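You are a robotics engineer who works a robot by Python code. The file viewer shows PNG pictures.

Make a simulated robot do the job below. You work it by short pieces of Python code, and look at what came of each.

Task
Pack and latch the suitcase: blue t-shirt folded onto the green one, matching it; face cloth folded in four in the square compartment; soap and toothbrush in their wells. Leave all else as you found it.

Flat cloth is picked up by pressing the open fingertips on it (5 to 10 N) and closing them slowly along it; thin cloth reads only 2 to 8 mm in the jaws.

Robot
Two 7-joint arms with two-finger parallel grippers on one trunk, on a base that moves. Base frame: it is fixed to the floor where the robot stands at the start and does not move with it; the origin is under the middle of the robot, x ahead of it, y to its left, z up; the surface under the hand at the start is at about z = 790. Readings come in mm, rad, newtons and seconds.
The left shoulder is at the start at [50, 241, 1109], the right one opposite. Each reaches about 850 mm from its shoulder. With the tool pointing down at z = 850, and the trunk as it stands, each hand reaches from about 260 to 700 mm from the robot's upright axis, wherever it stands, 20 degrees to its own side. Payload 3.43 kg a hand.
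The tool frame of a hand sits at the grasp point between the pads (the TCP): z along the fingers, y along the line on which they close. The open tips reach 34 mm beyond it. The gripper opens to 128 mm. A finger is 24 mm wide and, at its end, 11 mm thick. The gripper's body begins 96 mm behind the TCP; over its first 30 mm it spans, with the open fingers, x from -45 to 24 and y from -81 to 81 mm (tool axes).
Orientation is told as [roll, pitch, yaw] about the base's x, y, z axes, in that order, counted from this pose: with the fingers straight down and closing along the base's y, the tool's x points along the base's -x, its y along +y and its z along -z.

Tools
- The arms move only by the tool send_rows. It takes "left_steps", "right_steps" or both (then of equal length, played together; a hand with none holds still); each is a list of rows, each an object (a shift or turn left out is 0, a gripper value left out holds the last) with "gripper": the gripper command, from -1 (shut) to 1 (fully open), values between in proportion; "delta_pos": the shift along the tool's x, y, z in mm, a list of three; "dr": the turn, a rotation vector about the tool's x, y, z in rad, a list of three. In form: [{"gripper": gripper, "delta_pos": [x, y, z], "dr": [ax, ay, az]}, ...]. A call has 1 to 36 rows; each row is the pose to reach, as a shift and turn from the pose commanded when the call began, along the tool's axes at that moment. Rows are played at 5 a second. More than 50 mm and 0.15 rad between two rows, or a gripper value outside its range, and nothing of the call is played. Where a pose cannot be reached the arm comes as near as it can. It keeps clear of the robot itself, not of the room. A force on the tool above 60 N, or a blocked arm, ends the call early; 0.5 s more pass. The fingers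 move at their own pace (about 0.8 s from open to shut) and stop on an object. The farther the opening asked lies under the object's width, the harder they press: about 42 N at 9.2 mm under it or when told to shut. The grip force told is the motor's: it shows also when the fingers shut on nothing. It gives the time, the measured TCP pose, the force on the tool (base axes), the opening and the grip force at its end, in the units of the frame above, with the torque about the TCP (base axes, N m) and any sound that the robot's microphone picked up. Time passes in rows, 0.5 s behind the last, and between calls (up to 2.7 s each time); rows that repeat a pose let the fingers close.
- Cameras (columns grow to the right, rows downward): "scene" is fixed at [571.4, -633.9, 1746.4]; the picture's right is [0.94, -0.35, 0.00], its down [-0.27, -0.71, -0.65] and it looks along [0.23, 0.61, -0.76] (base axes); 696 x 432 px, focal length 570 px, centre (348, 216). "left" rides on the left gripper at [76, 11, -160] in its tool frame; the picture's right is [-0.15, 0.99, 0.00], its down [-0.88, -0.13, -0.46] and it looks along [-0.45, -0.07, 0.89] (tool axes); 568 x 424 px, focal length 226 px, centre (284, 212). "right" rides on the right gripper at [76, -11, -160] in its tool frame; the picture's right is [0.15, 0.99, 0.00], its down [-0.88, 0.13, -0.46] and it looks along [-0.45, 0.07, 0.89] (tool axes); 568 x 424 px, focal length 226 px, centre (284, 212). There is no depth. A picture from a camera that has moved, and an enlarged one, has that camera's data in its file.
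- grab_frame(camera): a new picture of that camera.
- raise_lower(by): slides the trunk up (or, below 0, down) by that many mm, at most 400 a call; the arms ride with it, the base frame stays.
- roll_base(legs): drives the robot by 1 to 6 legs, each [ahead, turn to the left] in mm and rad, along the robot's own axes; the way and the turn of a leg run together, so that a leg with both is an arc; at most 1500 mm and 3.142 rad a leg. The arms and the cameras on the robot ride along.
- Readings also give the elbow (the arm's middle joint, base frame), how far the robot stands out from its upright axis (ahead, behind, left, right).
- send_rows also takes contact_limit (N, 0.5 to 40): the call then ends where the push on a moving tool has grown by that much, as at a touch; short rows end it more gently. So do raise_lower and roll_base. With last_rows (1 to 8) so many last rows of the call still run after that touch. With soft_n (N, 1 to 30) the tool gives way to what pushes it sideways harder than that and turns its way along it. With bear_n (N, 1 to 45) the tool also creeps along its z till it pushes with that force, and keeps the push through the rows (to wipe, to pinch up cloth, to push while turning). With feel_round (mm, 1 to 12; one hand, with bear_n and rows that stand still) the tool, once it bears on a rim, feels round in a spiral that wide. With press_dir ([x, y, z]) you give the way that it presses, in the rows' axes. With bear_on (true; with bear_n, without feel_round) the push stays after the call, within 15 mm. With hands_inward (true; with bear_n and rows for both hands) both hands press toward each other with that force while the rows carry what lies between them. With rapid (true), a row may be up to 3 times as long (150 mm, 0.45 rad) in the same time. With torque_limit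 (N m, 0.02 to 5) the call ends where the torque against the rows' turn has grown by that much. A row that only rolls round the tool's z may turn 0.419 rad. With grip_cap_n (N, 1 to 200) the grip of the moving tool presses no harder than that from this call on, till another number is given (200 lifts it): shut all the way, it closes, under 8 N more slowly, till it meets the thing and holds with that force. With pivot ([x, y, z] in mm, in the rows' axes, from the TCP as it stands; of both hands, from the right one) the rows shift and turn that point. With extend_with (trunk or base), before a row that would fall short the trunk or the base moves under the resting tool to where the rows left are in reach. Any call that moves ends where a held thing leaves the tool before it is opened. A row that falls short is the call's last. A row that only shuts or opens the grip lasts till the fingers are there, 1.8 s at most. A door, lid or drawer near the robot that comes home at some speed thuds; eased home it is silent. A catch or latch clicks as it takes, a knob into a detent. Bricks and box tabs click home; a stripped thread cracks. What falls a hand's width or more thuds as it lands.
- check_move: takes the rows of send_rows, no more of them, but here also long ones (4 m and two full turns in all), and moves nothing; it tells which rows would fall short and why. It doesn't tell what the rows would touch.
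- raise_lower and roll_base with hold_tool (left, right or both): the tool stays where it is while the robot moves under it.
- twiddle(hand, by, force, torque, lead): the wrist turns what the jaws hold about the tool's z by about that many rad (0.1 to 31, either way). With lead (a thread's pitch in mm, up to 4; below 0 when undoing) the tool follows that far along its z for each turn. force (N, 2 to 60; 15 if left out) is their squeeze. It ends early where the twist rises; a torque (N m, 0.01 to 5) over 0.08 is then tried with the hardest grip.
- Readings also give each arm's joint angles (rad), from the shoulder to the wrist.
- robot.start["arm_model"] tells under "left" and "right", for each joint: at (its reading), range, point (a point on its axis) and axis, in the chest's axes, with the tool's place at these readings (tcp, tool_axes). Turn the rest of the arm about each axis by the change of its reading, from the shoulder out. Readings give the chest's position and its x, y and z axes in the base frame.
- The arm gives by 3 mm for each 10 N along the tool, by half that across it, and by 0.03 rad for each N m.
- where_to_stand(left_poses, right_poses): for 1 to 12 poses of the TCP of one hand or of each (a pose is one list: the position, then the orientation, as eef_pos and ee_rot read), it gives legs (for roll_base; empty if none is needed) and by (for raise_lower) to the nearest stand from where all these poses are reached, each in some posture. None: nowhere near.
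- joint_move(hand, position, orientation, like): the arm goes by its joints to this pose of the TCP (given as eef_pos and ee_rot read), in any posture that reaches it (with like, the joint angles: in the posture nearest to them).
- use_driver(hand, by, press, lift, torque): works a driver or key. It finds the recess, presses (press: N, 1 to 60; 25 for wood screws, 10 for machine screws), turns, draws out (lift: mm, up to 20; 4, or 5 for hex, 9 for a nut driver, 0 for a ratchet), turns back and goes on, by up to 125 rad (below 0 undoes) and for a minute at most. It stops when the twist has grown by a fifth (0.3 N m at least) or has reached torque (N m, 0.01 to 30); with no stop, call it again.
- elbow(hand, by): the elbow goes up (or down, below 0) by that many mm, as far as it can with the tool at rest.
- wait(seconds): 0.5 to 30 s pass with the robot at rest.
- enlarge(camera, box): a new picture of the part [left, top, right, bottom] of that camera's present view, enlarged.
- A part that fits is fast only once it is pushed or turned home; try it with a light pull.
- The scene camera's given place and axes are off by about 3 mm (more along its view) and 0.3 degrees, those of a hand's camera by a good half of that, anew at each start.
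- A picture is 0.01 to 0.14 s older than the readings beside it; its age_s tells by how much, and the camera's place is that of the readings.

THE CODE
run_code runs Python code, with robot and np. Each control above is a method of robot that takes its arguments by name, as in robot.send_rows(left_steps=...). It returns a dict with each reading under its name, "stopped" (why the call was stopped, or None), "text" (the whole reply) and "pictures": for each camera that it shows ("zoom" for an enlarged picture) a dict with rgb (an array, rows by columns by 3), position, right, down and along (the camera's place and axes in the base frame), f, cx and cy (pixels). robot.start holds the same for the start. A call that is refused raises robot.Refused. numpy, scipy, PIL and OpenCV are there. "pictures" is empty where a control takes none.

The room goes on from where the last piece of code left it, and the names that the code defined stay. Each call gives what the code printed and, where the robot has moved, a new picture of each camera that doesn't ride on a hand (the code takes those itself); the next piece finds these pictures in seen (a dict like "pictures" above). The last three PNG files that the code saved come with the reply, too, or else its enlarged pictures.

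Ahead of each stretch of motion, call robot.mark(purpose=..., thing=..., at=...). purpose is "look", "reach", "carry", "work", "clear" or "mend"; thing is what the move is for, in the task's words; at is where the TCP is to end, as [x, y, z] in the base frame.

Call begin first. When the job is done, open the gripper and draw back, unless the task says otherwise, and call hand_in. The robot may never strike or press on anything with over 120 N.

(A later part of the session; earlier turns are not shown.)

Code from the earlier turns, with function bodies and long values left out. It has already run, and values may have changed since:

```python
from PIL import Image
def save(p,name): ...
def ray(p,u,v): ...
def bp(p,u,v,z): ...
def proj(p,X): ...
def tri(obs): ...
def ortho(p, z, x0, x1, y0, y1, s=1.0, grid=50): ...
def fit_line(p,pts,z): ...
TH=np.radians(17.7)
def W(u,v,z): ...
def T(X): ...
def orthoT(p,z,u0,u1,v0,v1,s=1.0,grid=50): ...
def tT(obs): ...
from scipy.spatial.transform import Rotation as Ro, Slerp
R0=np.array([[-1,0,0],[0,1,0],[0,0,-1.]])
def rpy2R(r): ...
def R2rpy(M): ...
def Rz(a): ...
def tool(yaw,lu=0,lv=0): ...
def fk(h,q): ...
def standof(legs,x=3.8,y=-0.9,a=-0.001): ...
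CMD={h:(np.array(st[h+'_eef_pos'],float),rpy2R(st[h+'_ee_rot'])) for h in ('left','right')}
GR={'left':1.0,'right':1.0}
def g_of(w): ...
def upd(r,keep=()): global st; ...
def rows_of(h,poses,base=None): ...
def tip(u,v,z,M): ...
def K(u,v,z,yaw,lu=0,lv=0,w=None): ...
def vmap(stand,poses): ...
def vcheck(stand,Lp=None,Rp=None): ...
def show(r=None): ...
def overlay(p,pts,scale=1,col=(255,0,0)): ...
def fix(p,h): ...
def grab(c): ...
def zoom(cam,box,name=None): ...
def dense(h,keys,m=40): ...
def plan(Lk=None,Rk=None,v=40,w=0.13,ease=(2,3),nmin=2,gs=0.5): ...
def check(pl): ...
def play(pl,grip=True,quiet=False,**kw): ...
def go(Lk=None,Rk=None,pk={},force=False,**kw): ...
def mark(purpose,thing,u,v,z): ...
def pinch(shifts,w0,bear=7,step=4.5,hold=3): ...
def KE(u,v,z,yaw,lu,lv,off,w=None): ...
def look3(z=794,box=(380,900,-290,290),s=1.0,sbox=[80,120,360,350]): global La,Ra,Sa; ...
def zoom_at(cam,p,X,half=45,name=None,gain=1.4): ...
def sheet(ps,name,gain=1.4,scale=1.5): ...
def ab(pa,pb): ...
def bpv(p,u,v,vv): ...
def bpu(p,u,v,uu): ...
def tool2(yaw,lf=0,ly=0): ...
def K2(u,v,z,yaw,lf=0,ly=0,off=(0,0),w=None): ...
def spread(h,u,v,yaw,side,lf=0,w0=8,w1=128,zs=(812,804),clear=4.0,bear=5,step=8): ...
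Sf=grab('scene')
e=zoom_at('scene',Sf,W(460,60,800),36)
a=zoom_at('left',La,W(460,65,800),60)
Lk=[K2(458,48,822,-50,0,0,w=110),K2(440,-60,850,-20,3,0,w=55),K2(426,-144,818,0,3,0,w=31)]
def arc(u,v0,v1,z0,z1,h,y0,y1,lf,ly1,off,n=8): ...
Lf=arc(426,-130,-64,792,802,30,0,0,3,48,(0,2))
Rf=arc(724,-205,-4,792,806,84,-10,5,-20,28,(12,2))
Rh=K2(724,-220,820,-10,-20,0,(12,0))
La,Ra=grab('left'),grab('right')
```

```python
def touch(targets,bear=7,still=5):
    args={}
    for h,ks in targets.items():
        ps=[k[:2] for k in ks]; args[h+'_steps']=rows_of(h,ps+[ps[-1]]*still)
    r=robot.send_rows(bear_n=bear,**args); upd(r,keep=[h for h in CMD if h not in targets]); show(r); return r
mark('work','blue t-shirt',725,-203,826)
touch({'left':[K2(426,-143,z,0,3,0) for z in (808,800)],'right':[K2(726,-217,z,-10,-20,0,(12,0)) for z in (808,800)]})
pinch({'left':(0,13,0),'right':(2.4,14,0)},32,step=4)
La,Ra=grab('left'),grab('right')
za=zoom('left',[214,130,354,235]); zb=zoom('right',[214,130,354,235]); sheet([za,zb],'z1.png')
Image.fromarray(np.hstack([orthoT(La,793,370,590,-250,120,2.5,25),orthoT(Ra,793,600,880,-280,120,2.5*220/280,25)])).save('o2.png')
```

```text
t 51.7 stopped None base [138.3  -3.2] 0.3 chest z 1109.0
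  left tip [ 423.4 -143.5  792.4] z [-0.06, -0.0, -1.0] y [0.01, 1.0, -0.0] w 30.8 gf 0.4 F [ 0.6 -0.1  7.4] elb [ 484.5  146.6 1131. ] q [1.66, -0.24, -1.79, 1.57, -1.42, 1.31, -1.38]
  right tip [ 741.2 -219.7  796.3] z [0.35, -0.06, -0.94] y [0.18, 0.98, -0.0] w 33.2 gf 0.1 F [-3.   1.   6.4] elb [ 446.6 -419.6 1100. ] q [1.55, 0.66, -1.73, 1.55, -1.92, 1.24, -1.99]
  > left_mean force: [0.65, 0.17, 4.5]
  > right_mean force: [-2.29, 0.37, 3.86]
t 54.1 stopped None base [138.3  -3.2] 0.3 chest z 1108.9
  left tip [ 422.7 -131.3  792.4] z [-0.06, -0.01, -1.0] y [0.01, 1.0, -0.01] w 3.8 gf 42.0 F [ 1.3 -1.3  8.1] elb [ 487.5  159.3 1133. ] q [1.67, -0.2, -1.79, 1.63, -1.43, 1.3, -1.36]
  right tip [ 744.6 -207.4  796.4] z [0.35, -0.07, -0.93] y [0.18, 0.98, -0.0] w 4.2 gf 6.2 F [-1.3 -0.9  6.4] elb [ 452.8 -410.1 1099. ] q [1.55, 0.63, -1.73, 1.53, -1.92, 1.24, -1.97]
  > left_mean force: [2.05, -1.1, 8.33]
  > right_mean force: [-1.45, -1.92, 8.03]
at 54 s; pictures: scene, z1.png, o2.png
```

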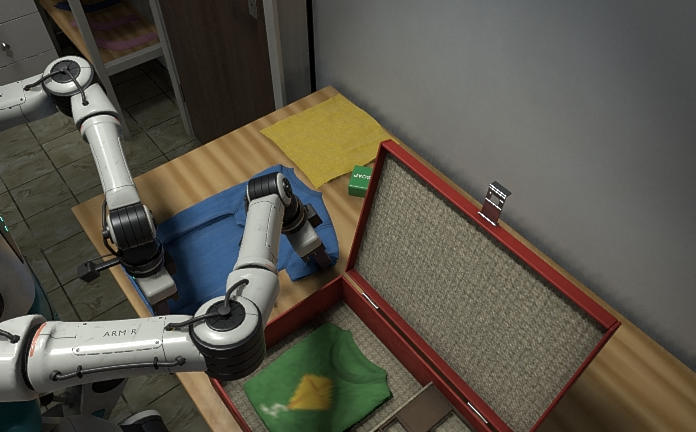

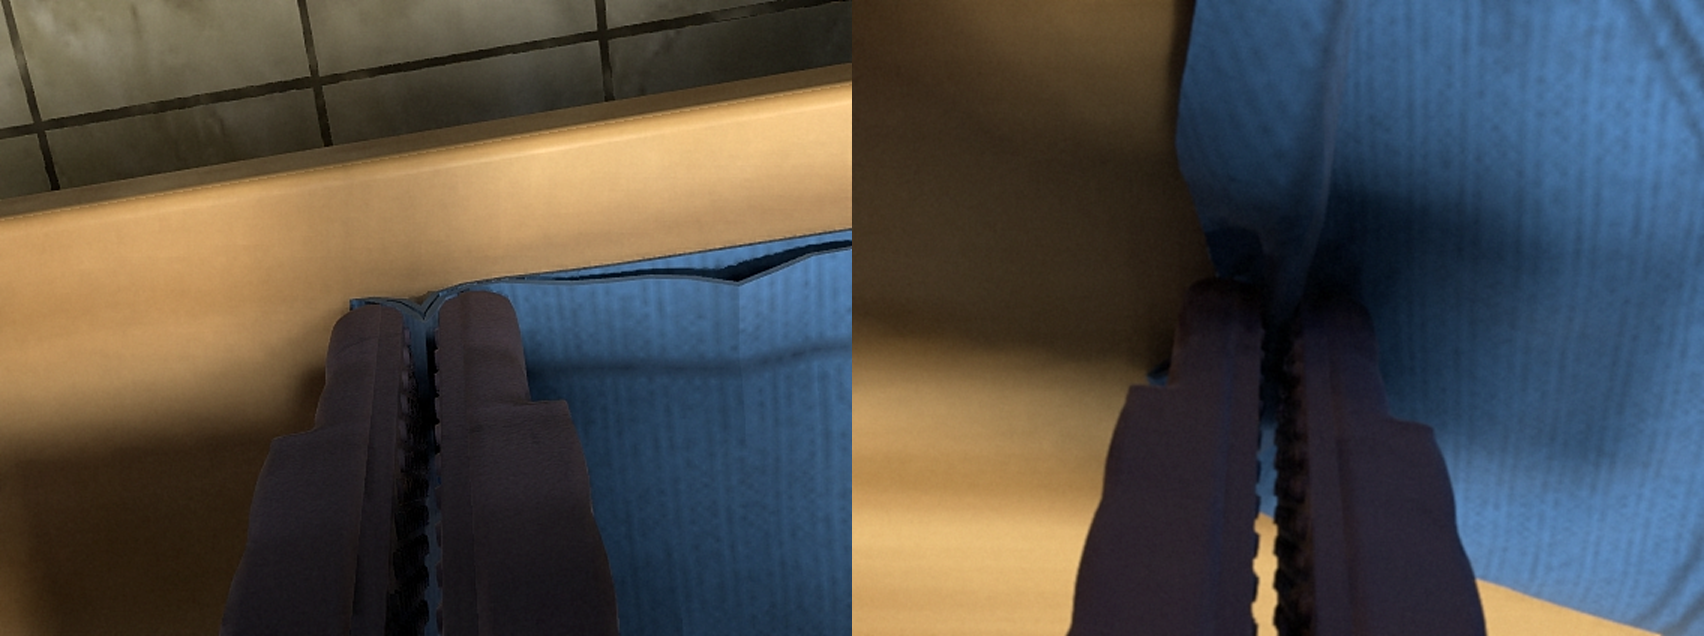

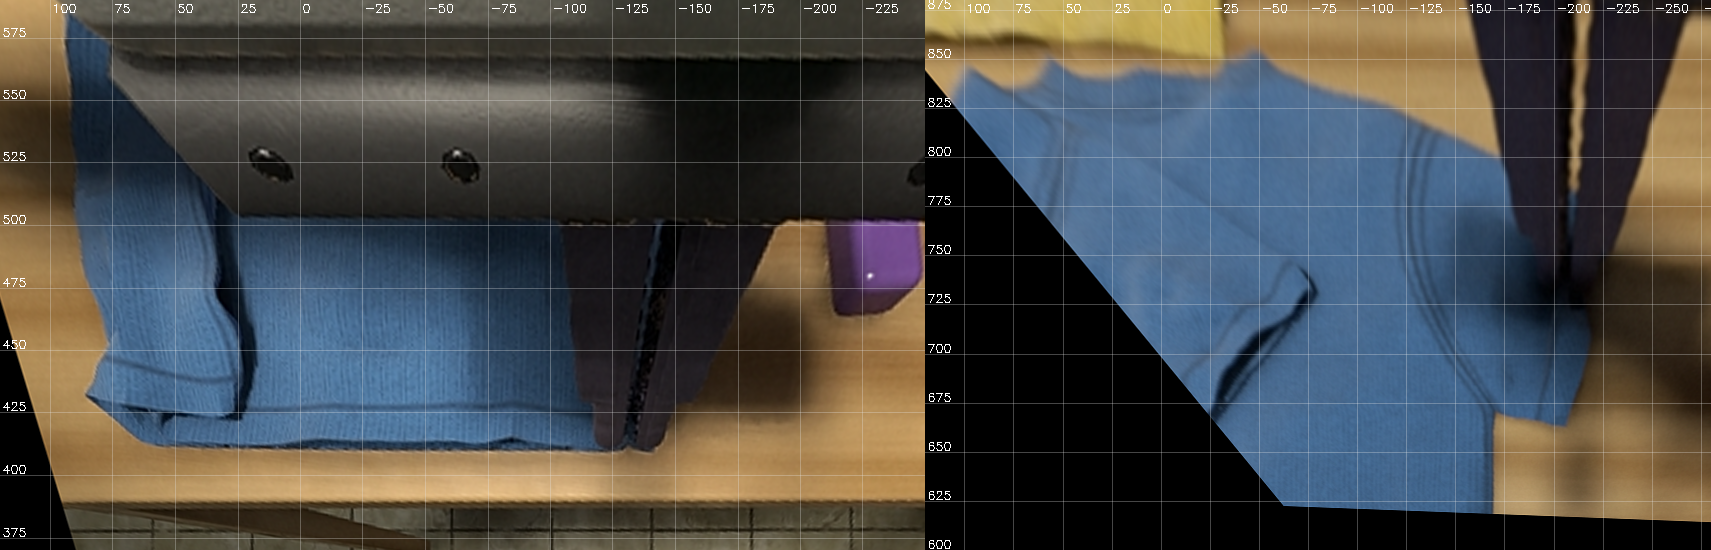

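```python
Lf=arc(424,-129,-63,792,803,28,0,0,3,46,(0,2)); Rf=arc(733,-203,-6,792,808,82,-10,5,-20,26,(12,2))
mark('work','blue t-shirt',730,6,842)
go(Lf,Rf,pk=dict(v=20,w=0.08))
look3(box=(380,900,-190,170),s=1.6)
```

```text
18 rows; every row is in reach
t 58.0 stopped None base [138.3  -3.2] 0.3 chest z 1108.5
  left tip [424.  -63.  801.3] z [-0.04, -0.72, -0.69] y [-0.05, 0.7, -0.72] w 3.8 gf 41.8 F [0.5 1.5 1.5] elb [ 432.   422.7 1060. ] q [1.4, 0.7, -1.86, 2.27, -1.94, 0.55, -1.49]
  right tip [742.3  -6.1 809.5] z [0.34, -0.4, -0.85] y [0.06, 0.91, -0.41] w 3.8 gf 5.7 F [-0.8  1.1  0. ] elb [ 482.2 -140.2 1097. ] q [1.55, -0.28, -1.86, 0.77, -1.91, 1.56, -2.07]
at 59 s; pictures: scene, z1.png, o2.png, o3.png
```

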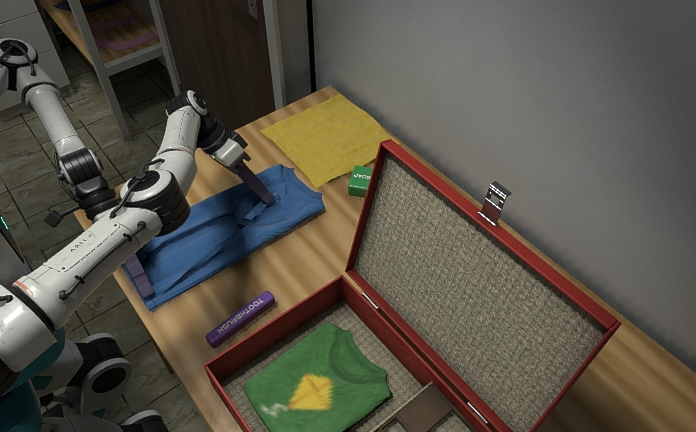

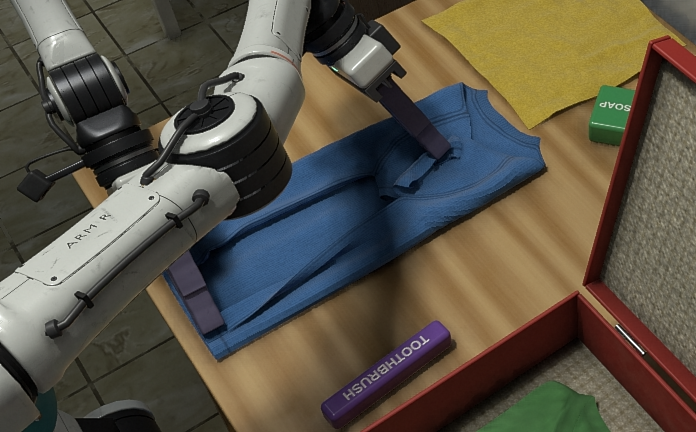

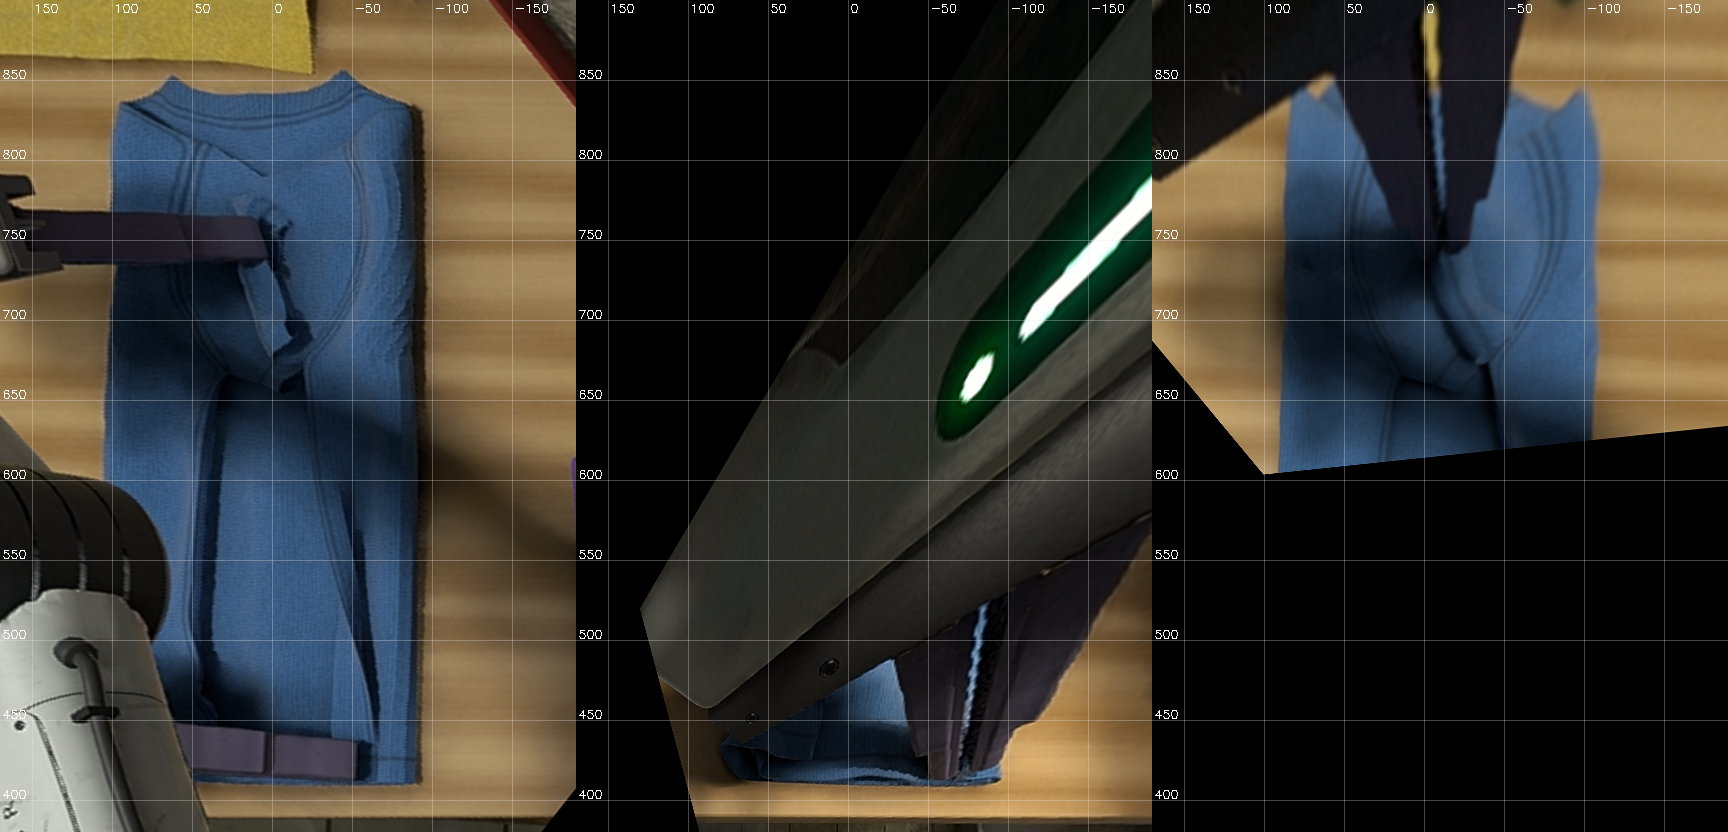

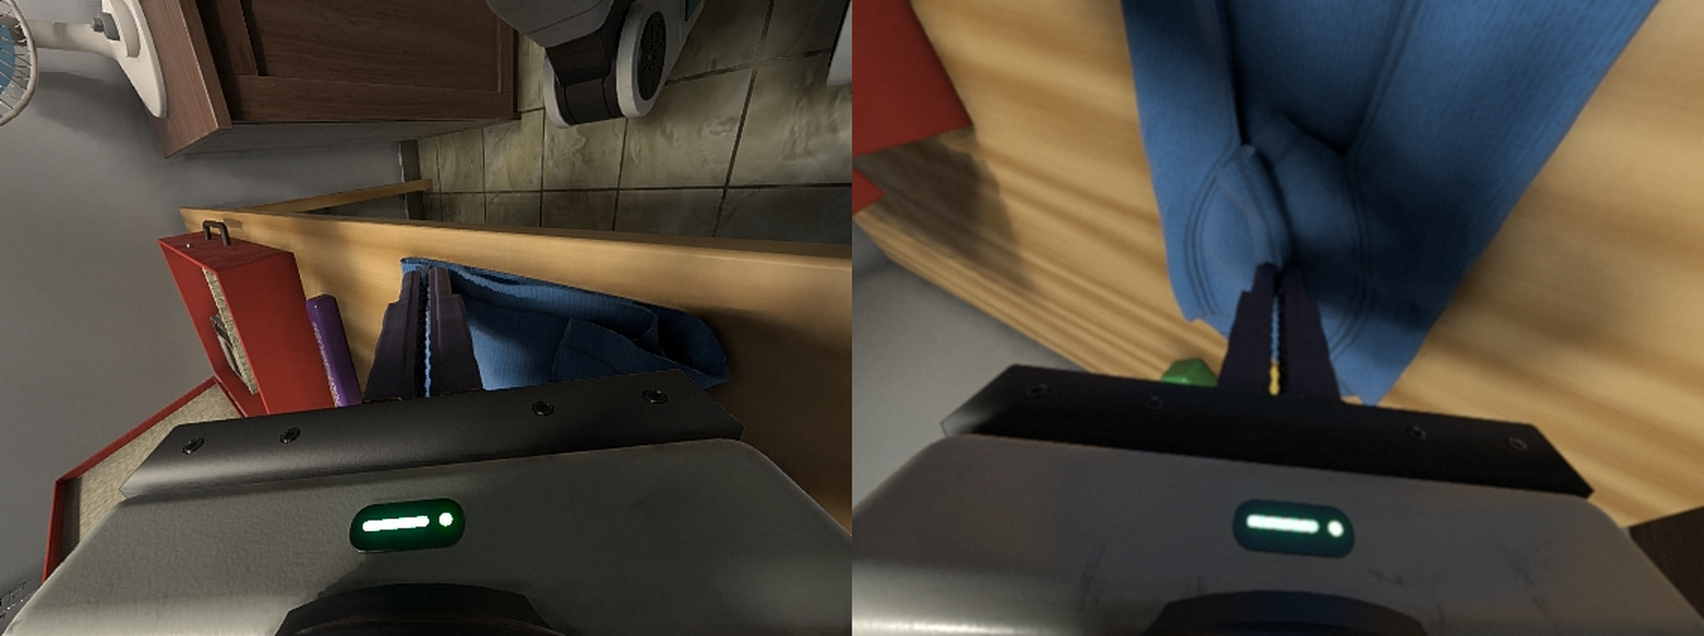

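```python
mark('work','blue t-shirt',730,18,840)
Lk=[K2(424,-54,802,0,3,47,(0,2))]; Rk=[K2(733,7,806,5,-20,26,(12,2))]
go(Lk,Rk,pk=dict(v=10,ease=(0,1)),quiet=True)
mark('clear','blue t-shirt',735,-70,860)
Lk=[K2(424,-50,805,0,3,47,(0,0),w=24),K2(425,-32,824,0,3,45,(0,0),w=30),K2(430,10,862,20,0,34,w=32),K2(432,50,870,50,-8,20,w=32)]
Rk=[K2(733,10,809,5,-20,26,(12,0),w=24),K2(731,16,830,5,-19,22,(12,0),w=30),K2(738,-30,852,2,-12,5,(0,0),w=20),K2(742,-76,828,0,-7,-8,(0,-4),w=8)]
go(Lk,Rk,pk=dict(v=30,w=0.12,gs=0.14,ease=(1,2)))
look3(box=(380,900,-190,170),s=1.6)
```

```text
2 rows; right hand would fall short: row 1, 2 (row 1: the arm would meet the robot's body; short by 3.0 mm and 0.0 rad; the last pose is in reach with the trunk moved by -50.0 mm; with extend_with the robot looks for a place from which the rows are in reach)
Traceback (most recent call last):
  File "code31", line 4, in <module>
    go(Lk,Rk,pk=dict(v=10,ease=(0,1)),quiet=True)
    ~~^^^^^^^^^^^^^^^^^^^^^^^^^^^^^^^^^^^^^^^^^^^
  File "code12", line 64, in go
    if 'every row is in reach' not in t and not force: raise RuntimeError('not played')
                                                       ^^^^^^^^^^^^^^^^^^^^^^^^^^^^^^^^
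RuntimeError: not played
at 59 s; pictures: scene
```

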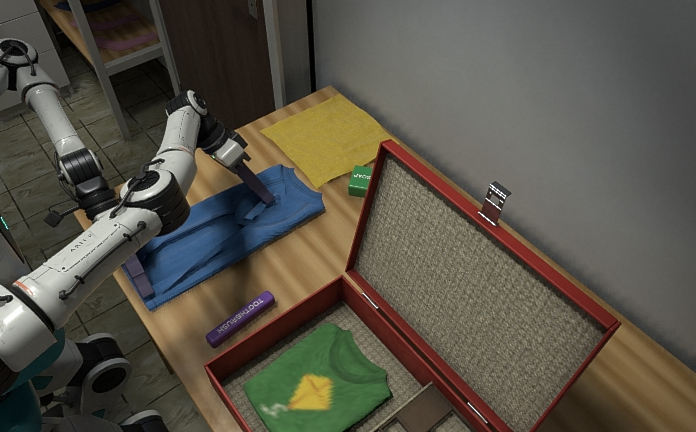

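```python
mark('work','blue t-shirt',730,14,840)
Lk=[K2(424,-54,802,0,3,47,(0,2))]; Rk=[K2(733,7,806,4,-20,19,(12,2))]
go(Lk,Rk,pk=dict(v=10,ease=(0,1)),quiet=True)
mark('clear','blue t-shirt',738,-70,860)
Lk=[K2(424,-50,805,0,3,47,(0,0),w=24),K2(425,-32,824,0,3,45,(0,0),w=30),K2(430,10,862,20,0,36,w=32),K2(432,50,870,50,-14,24,w=32)]
Rk=[K2(733,10,809,4,-20,17,(12,0),w=24),K2(731,14,830,4,-19,13,(12,0),w=30),K2(738,-30,852,2,-12,2,(0,0),w=20),K2(742,-76,828,0,-7,-8,(0,-4),w=8)]
go(Lk,Rk,pk=dict(v=30,w=0.12,gs=0.14,ease=(1,2)))
look3(box=(380,900,-190,170),s=1.6)
```

```text
2 rows; every row is in reach
14 rows; left hand would fall short: row 7, 8, 9, 10, 11, 12, 13, 14 (row 7: joint 4 at its end (1 is at the shoulder); short by 10.0 mm and 0.052 rad; no clear posture reaches the last pose from here; it does with the base -100.0 mm ahead and 0.0 to the left; it does with the tool turned by [-0.087, 0.244, -0.035] rad about the base axes; with extend_with the robot looks for a place from which the rows are in reach)
Traceback (most recent call last):
  File "code32", line 8, in <module>
    go(Lk,Rk,pk=dict(v=30,w=0.12,gs=0.14,ease=(1,2)))
    ~~^^^^^^^^^^^^^^^^^^^^^^^^^^^^^^^^^^^^^^^^^^^^^^^
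  File "code12", line 64, in go
    if 'every row is in reach' not in t and not force: raise RuntimeError('not played')
                                                       ^^^^^^^^^^^^^^^^^^^^^^^^^^^^^^^^
RuntimeError: not played
at 60 s; pictures: scene
```

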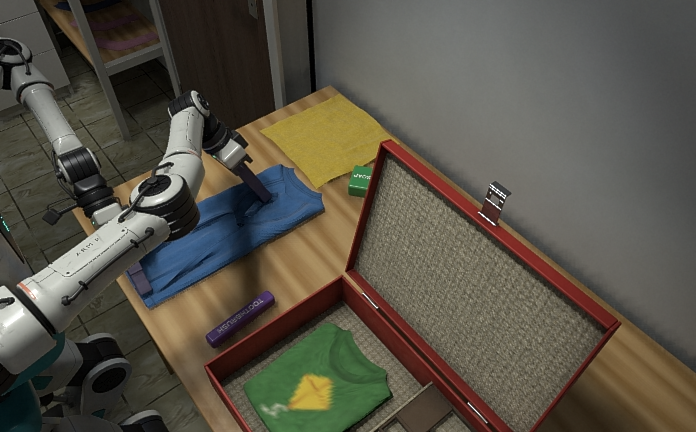

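```python
Lk=[K2(424,-50,805,0,3,47,(0,0),w=24),K2(425,-34,824,0,3,43,(0,0),w=30),K2(436,5,858,22,10,22,w=32),K2(440,55,862,60,16,4,w=32)]
Rk=[K2(733,10,809,4,-20,17,(12,0),w=24),K2(731,14,830,4,-19,13,(12,0),w=30),K2(738,-30,852,2,-12,2,(0,0),w=20),K2(742,-76,828,0,-7,-8,(0,-4),w=8)]
go(Lk,Rk,pk=dict(v=30,w=0.12,gs=0.14,ease=(1,2)))
look3(box=(380,900,-190,170),s=1.6)
```

```text
15 rows; every row is in reach
t 63.7 stopped None base [138.3  -3.1] 0.3 chest z 1108.3
  left tip [440.1  56.  858.9] z [-0.08, -0.27, -0.96] y [-0.88, 0.48, -0.06] w 32.9 gf 0.1 F [ 1.1 -0.2  1. ] elb [ 428.8  425.8 1159. ] q [1.79, 0.71, -1.77, 2.27, -1.37, 1.15, -0.58]
  right tip [740.5 -70.7 824.8] z [0.11, 0.15, -0.98] y [-0.03, 0.99, 0.14] w 9.1 gf 0.1 F [-0.8  0.1  1.4] elb [ 492.  -316.6 1094. ] q [1.52, 0.3, -1.55, 1.12, -1.6, 1.38, -2.34]
at 64 s; pictures: scene, z1.png, o2.png, o3.png
```

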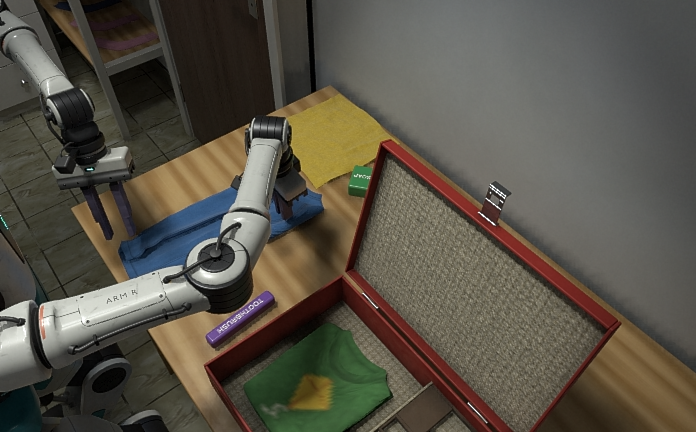

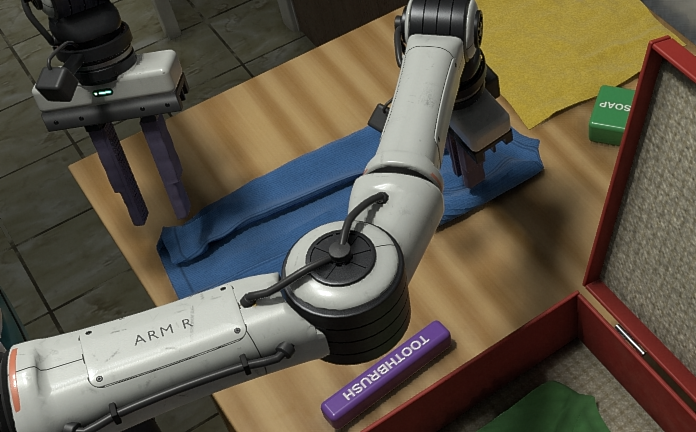

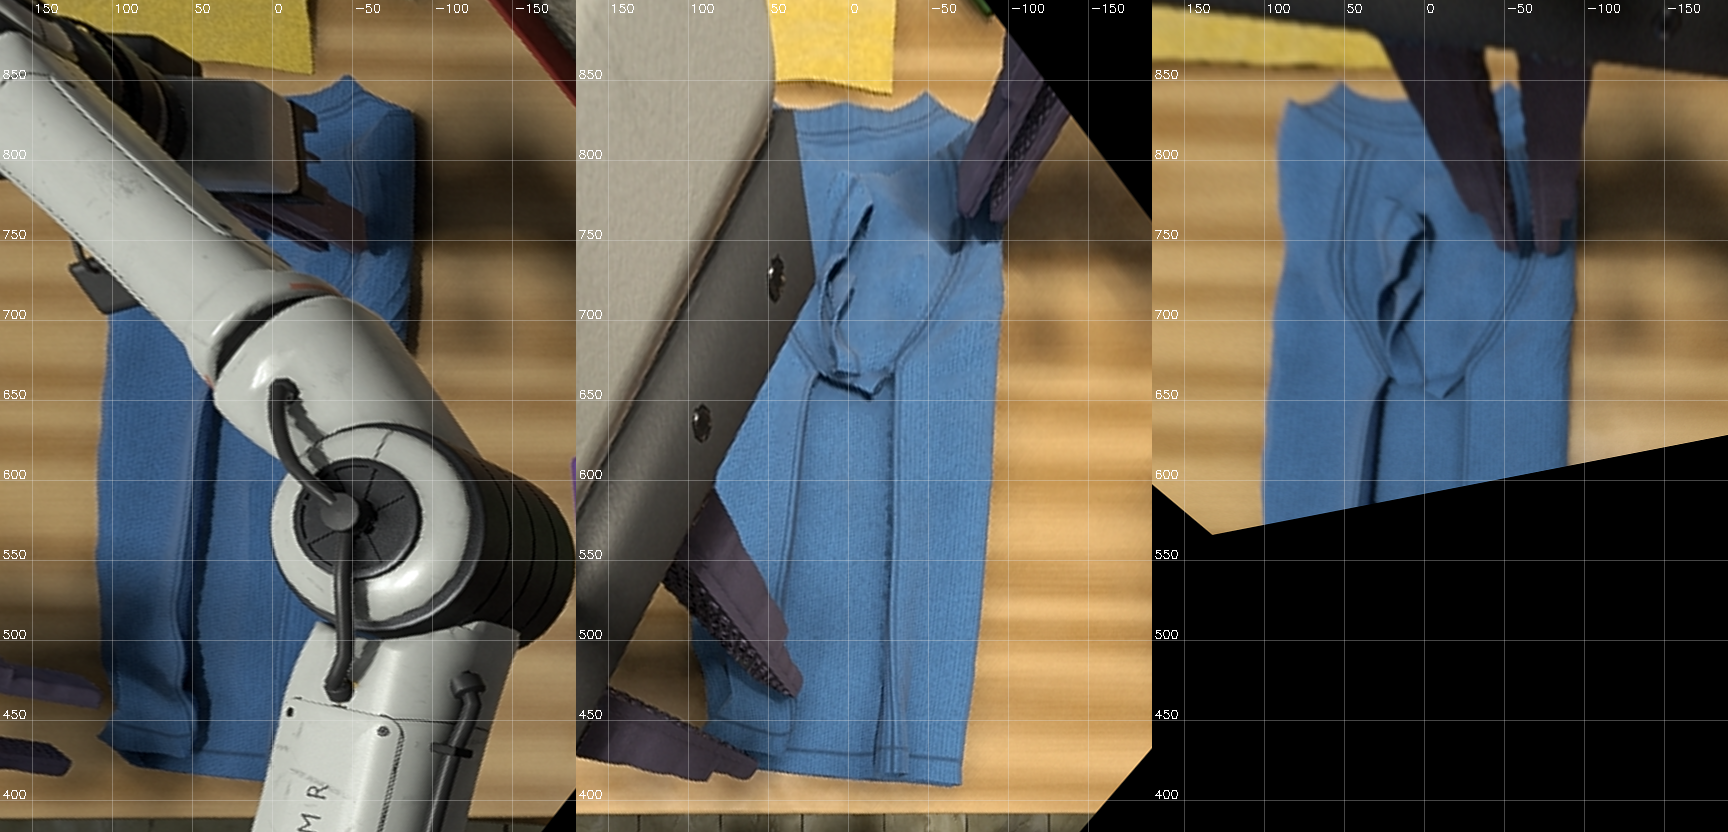

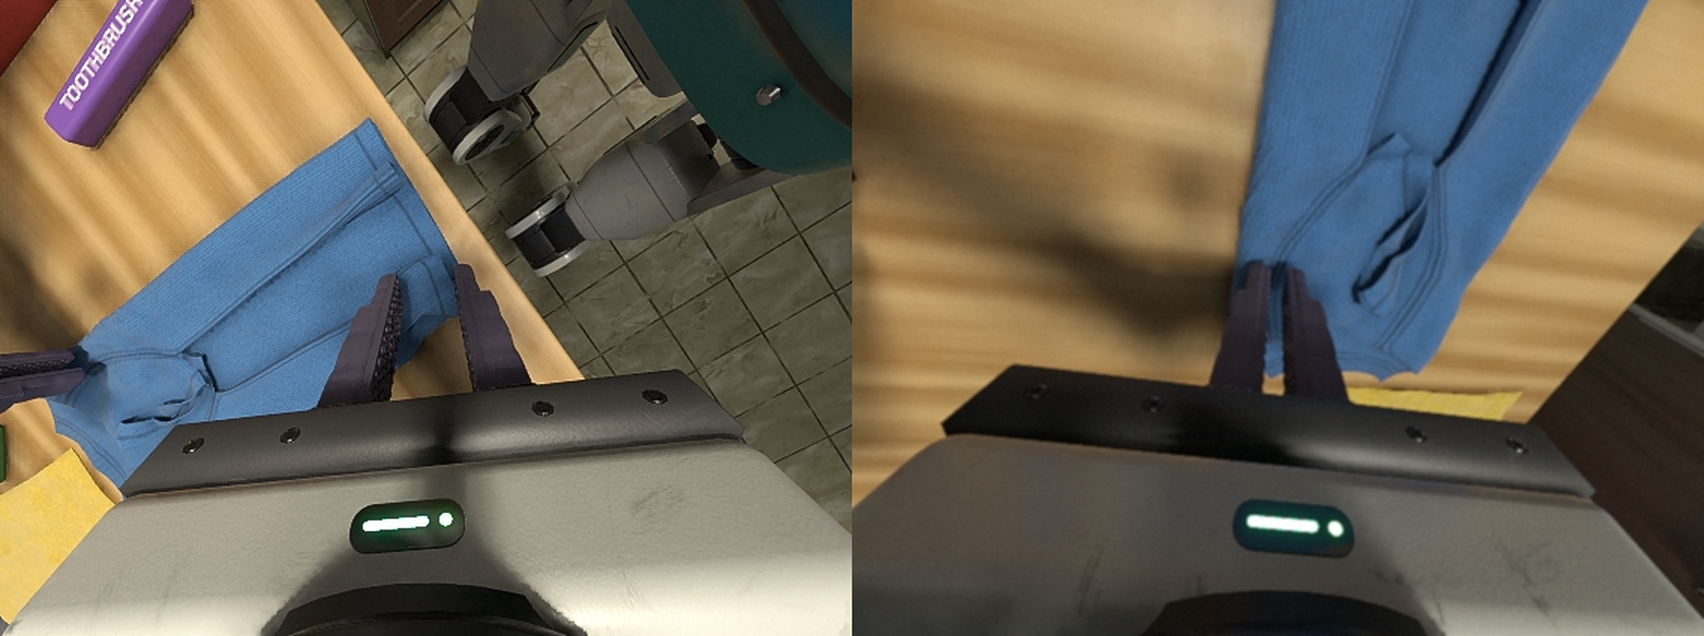

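```python
mark('work','blue t-shirt',736,2,832)
spread('right',738,-60,0,-1,lf=-8,zs=(814,805),clear=4.5)
look3(box=(380,900,-190,170),s=1.6)
```

```text
pin z 806.3 [0.6, -0.5, 0.6]
t 69.1 stopped None base [138.3  -3.2] 0.3 chest z 1108.3
  left tip [439.7  55.8 859.2] z [-0.08, -0.27, -0.96] y [-0.87, 0.48, -0.06] w 32.9 gf 0.0 F [1.1 0.4 0.9] elb [ 428.8  425.8 1159.9] q [1.79, 0.71, -1.77, 2.27, -1.37, 1.15, -0.58]
  right tip [739.1   4.1 798.8] z [0.14, 0.03, -0.99] y [-0.0, 1.0, 0.03] w 128.1 gf 0.4 F [ 1.1 -0.8  4.7] elb [ 499.4 -224.5 1089. ] q [1.51, 0.0, -1.62, 0.89, -1.68, 1.39, -2.23]
at 69 s; pictures: scene, z1.png, o2.png, o3.png
```

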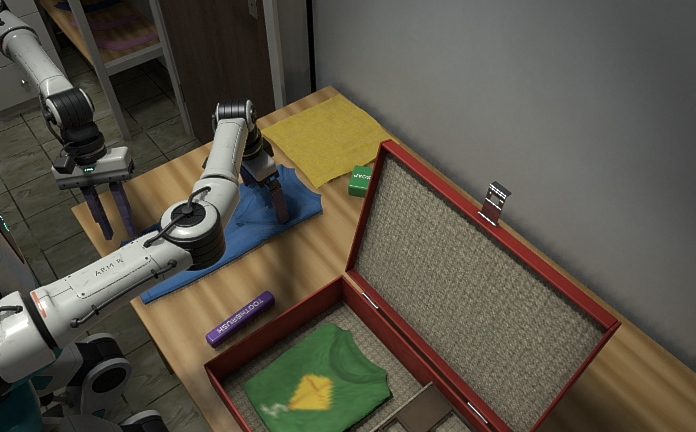

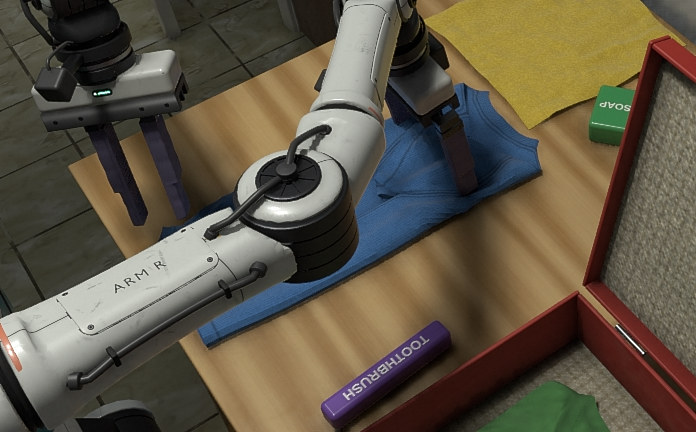

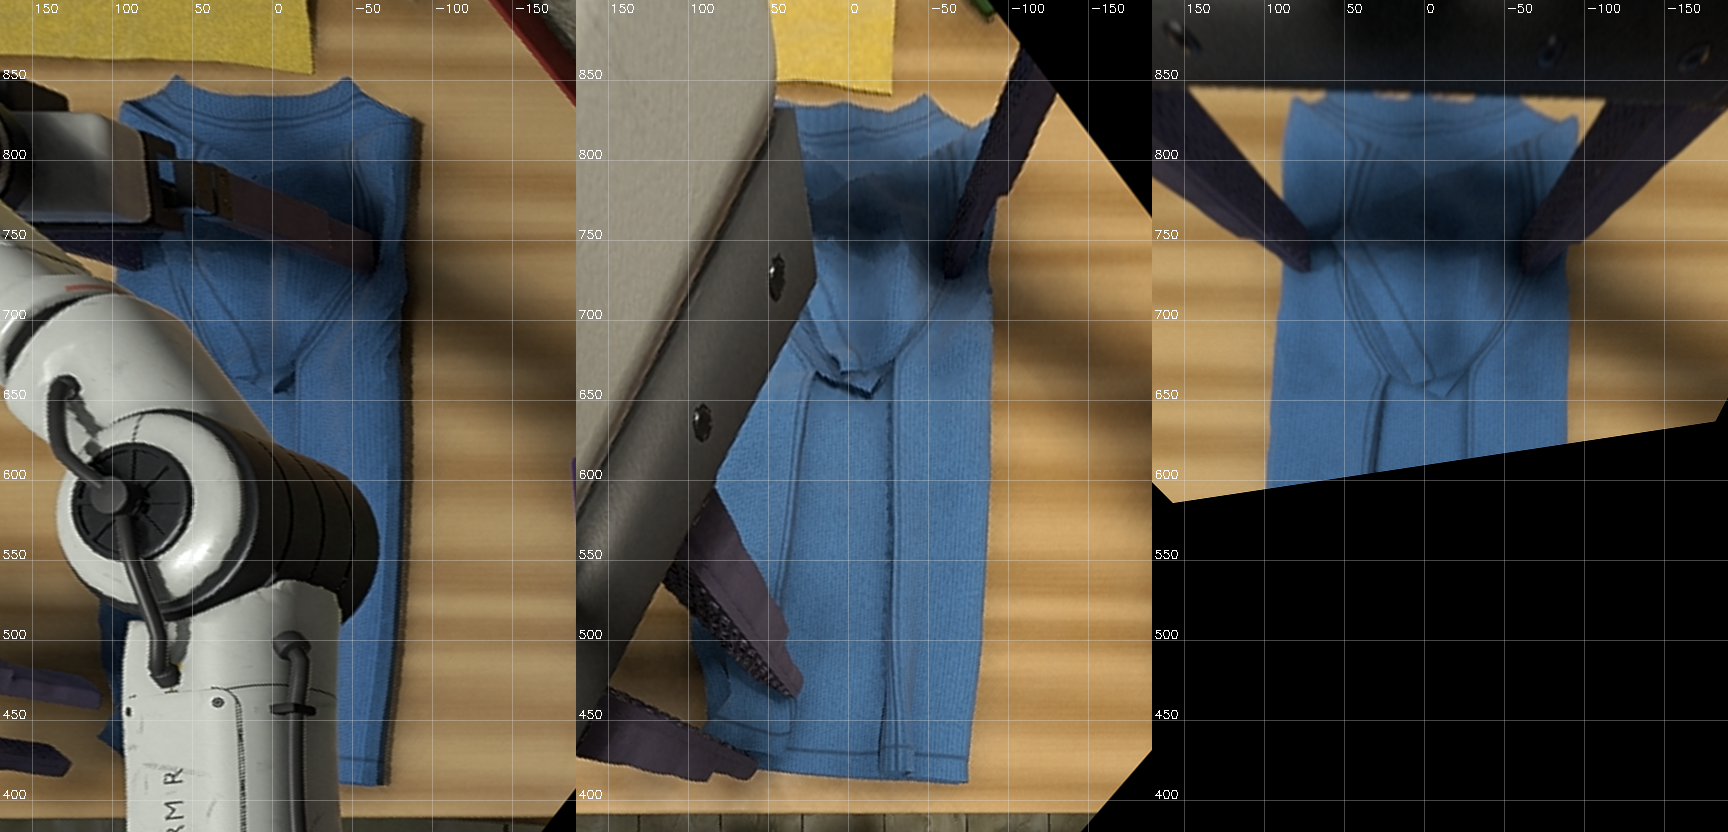

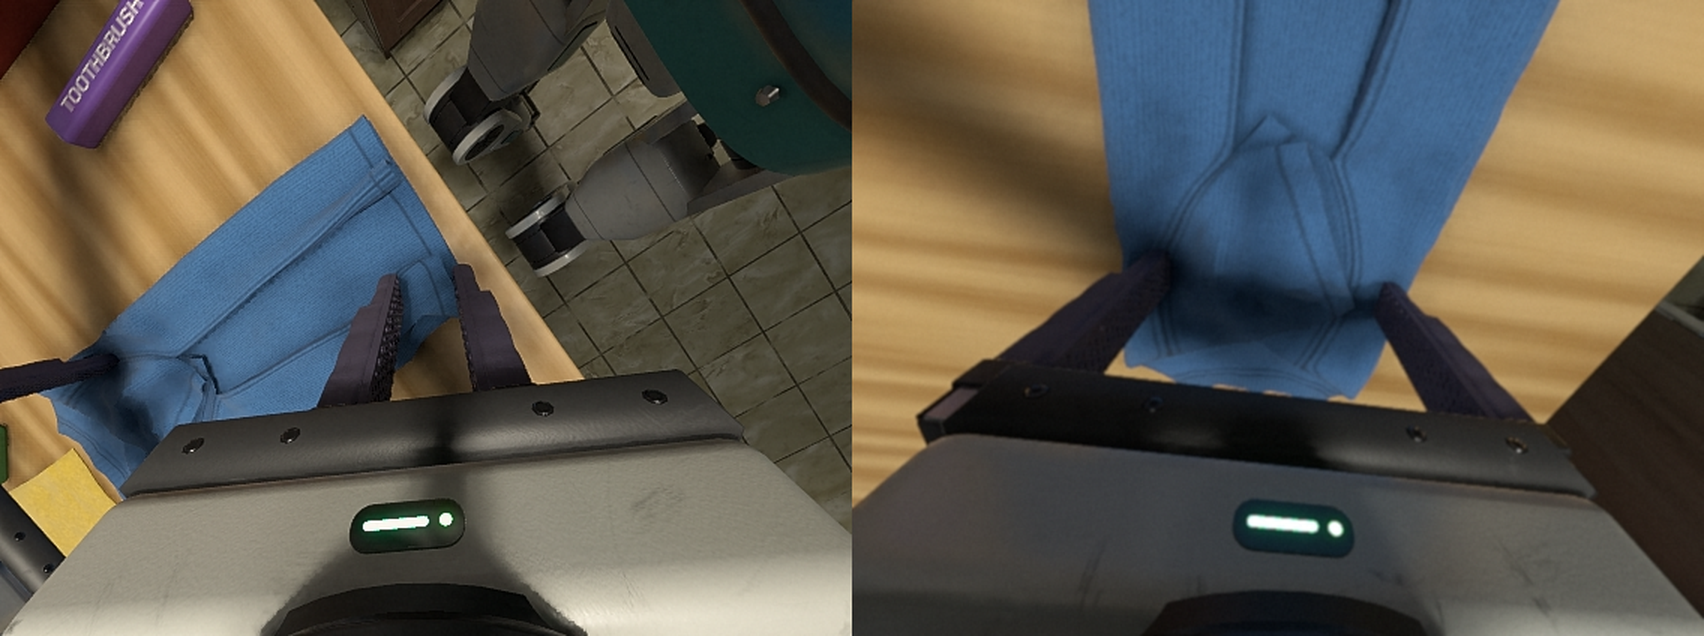

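```python
LL=18
def HL(u,v,z,ly=0,off=(-12,0),w=None,lf=LL): return K2(u,v,z,90,lf,ly,off,w)     # left: +y points at the robot
def HR(u,v,z,ly=0,off=(-12,0),w=None,lf=LL): return K2(u,v,z,-90,lf,-ly,off,w)   # right: +y points away
La_=[HL(447,70,830,w=35),HL(447,70,818,w=35)]
Ra_=[K2(700,-15,840,-15,-3,-3,w=100),HR(520,-62,850,w=45),HR(437,-62,818,w=35)]
La_=[K2(441,58,856,68,16,2,w=35)]+La_
Lf=[HL(463,70,793),HL(405,66,815),HL(430,64,880),HL(570,62,925,8),HL(690,62,880,12),HL(745,62,815,12)]
Rf=[HR(452,-62,793),HR(394,-66,815),HR(420,-68,880),HR(560,-70,925,8),HR(680,-70,880,12),HR(735,-70,815,12)]
print(vcheck(None,La_+Lf,Ra_+Rf))
mark('reach','blue t-shirt',437,-62,852)
go(La_,Ra_)
La,Ra=grab('left'),grab('right')
Image.fromarray(np.hstack([orthoT(La,795,380,560,-110,130,3.5,25),orthoT(Ra,795,380,560,-110,130,3.5,25)])).save('o2.png')
Image.fromarray(np.hstack([La['rgb'],Ra['rgb']])).resize((1704,636),Image.LANCZOS).save('o3.png')
```

```text
every row is in reach
18 rows; every row is in reach
t 73.6 stopped None base [138.3  -3.2] 0.3 chest z 1110.0
  left tip [446.5  59.5 819. ] z [-0.0, -0.31, -0.95] y [-1.0, -0.0, 0.0] w 35.7 gf 0.1 F [ 0.1  0.5 -0.1] elb [ 425.2  434.3 1148. ] q [1.76, 0.74, -1.9, 2.33, -1.61, 1.02, -0.0]
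  right tip [438.4 -50.2 820.2] z [-0.0, 0.32, -0.95] y [1.0, -0.0, -0.0] w 34.6 gf 0.1 F [-0.8 -1.1  1.9] elb [ 430.6 -436.6 1069. ] q [1.4, 0.73, -1.53, 2.34, -1.73, 1.28, 0.04]
at 74 s; pictures: scene, o2.png, o3.png
```

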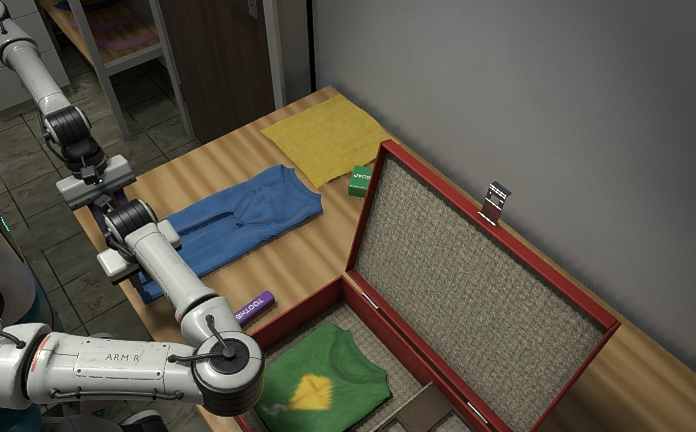

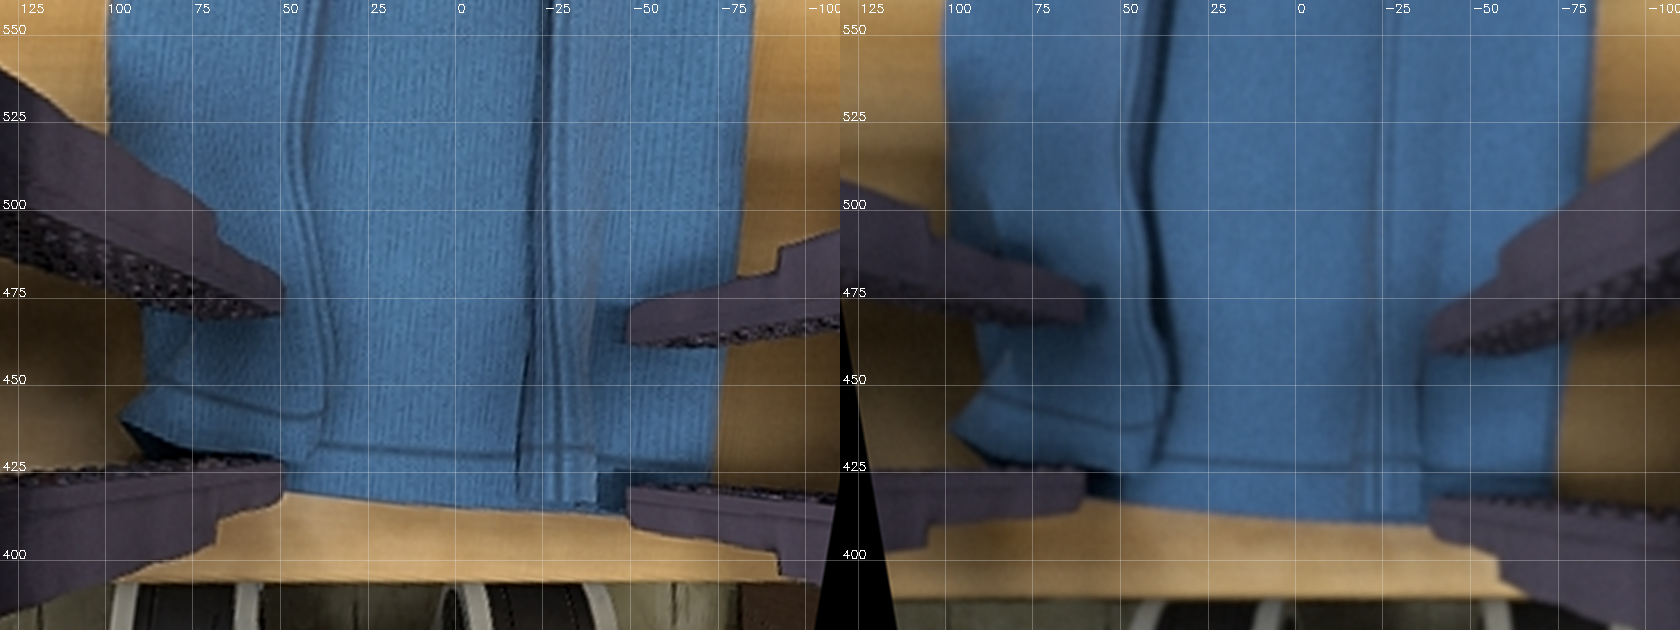

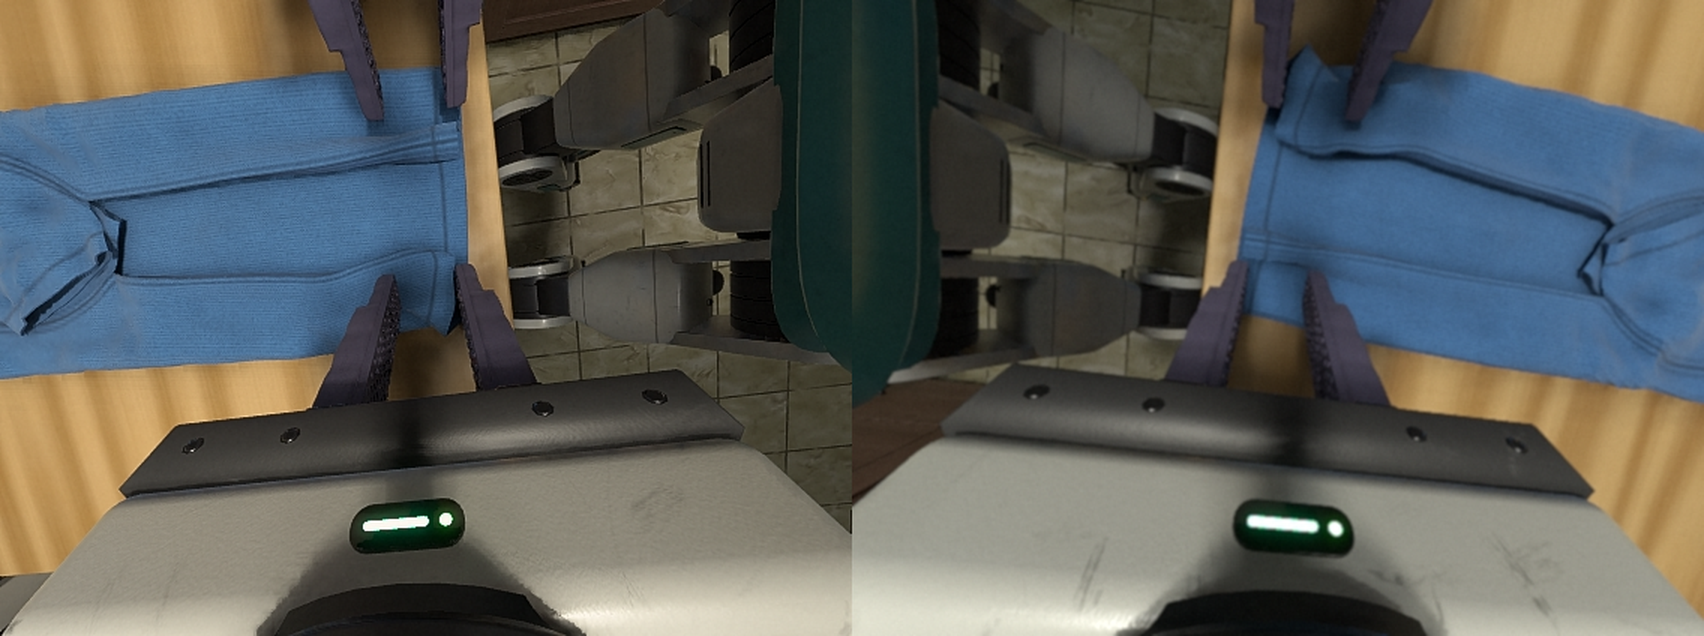

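```python
mark('work','blue t-shirt',452,-62,826)
touch({'left':[HL(453,70,z) for z in (809,800)],'right':[HR(438,-62,z) for z in (809,800)]},still=6)
pinch({'left':(13,0,0),'right':(13,0,0)},34,step=4.3)
La,Ra=grab('left'),grab('right')
za=zoom('left',[214,90,354,195]); zb=zoom('right',[214,90,354,195]); sheet([za,zb],'z1.png')
Sa=zoom('scene',[80,120,360,350])
Image.fromarray(np.hstack([orthoT(p,795,380,880,-130,150,1.8) for p in (Sa,La,Ra)])).save('o2.png')
```

```text
t 75.5 stopped None base [138.3  -3.2] 0.3 chest z 1110.0
  left tip [453.1  57.8 797.2] z [0.0, -0.31, -0.95] y [-1.0, -0.0, -0.0] w 34.6 gf 0.1 F [0.8 1.8 6.9] elb [ 430.   429.6 1135. ] q [1.7, 0.73, -1.93, 2.3, -1.68, 0.99, -0.01]
  right tip [438.9 -50.2 802.9] z [-0.0, 0.32, -0.95] y [1.0, -0.0, -0.0] w 34.6 gf 0.2 F [ 0.6 -0.2  1.4] elb [ 429.4 -437.2 1059. ] q [1.36, 0.73, -1.56, 2.33, -1.78, 1.26, 0.03]
  > left_mean force: [0.17, 2.06, 6.36]
  > right_mean force: [0.48, -0.64, 1.39]
t 78.0 stopped None base [138.3  -3.1] 0.3 chest z 1110.0
  left tip [464.6  57.2 797.3] z [-0.0, -0.31, -0.95] y [-1.0, -0.0, 0.0] w 3.8 gf 12.8 F [-1.2  0.1  7.9] elb [ 431.6  428.1 1135. ] q [1.7, 0.72, -1.92, 2.25, -1.64, 0.99, -0.06]
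  right tip [451.3 -47.3 797.8] z [-0.0, 0.31, -0.95] y [1.0, 0.0, -0.0] w 2.1 gf 41.9 F [-1.9 -1.1  5.3] elb [ 432.2 -431.8 1057. ] q [1.35, 0.72, -1.56, 2.28, -1.78, 1.25, -0.0]
  > left_mean force: [-1.05, -0.19, 7.36]
  > right_mean force: [-1.43, -1.56, 6.64]
at 78 s; pictures: scene, z1.png, o2.png
```

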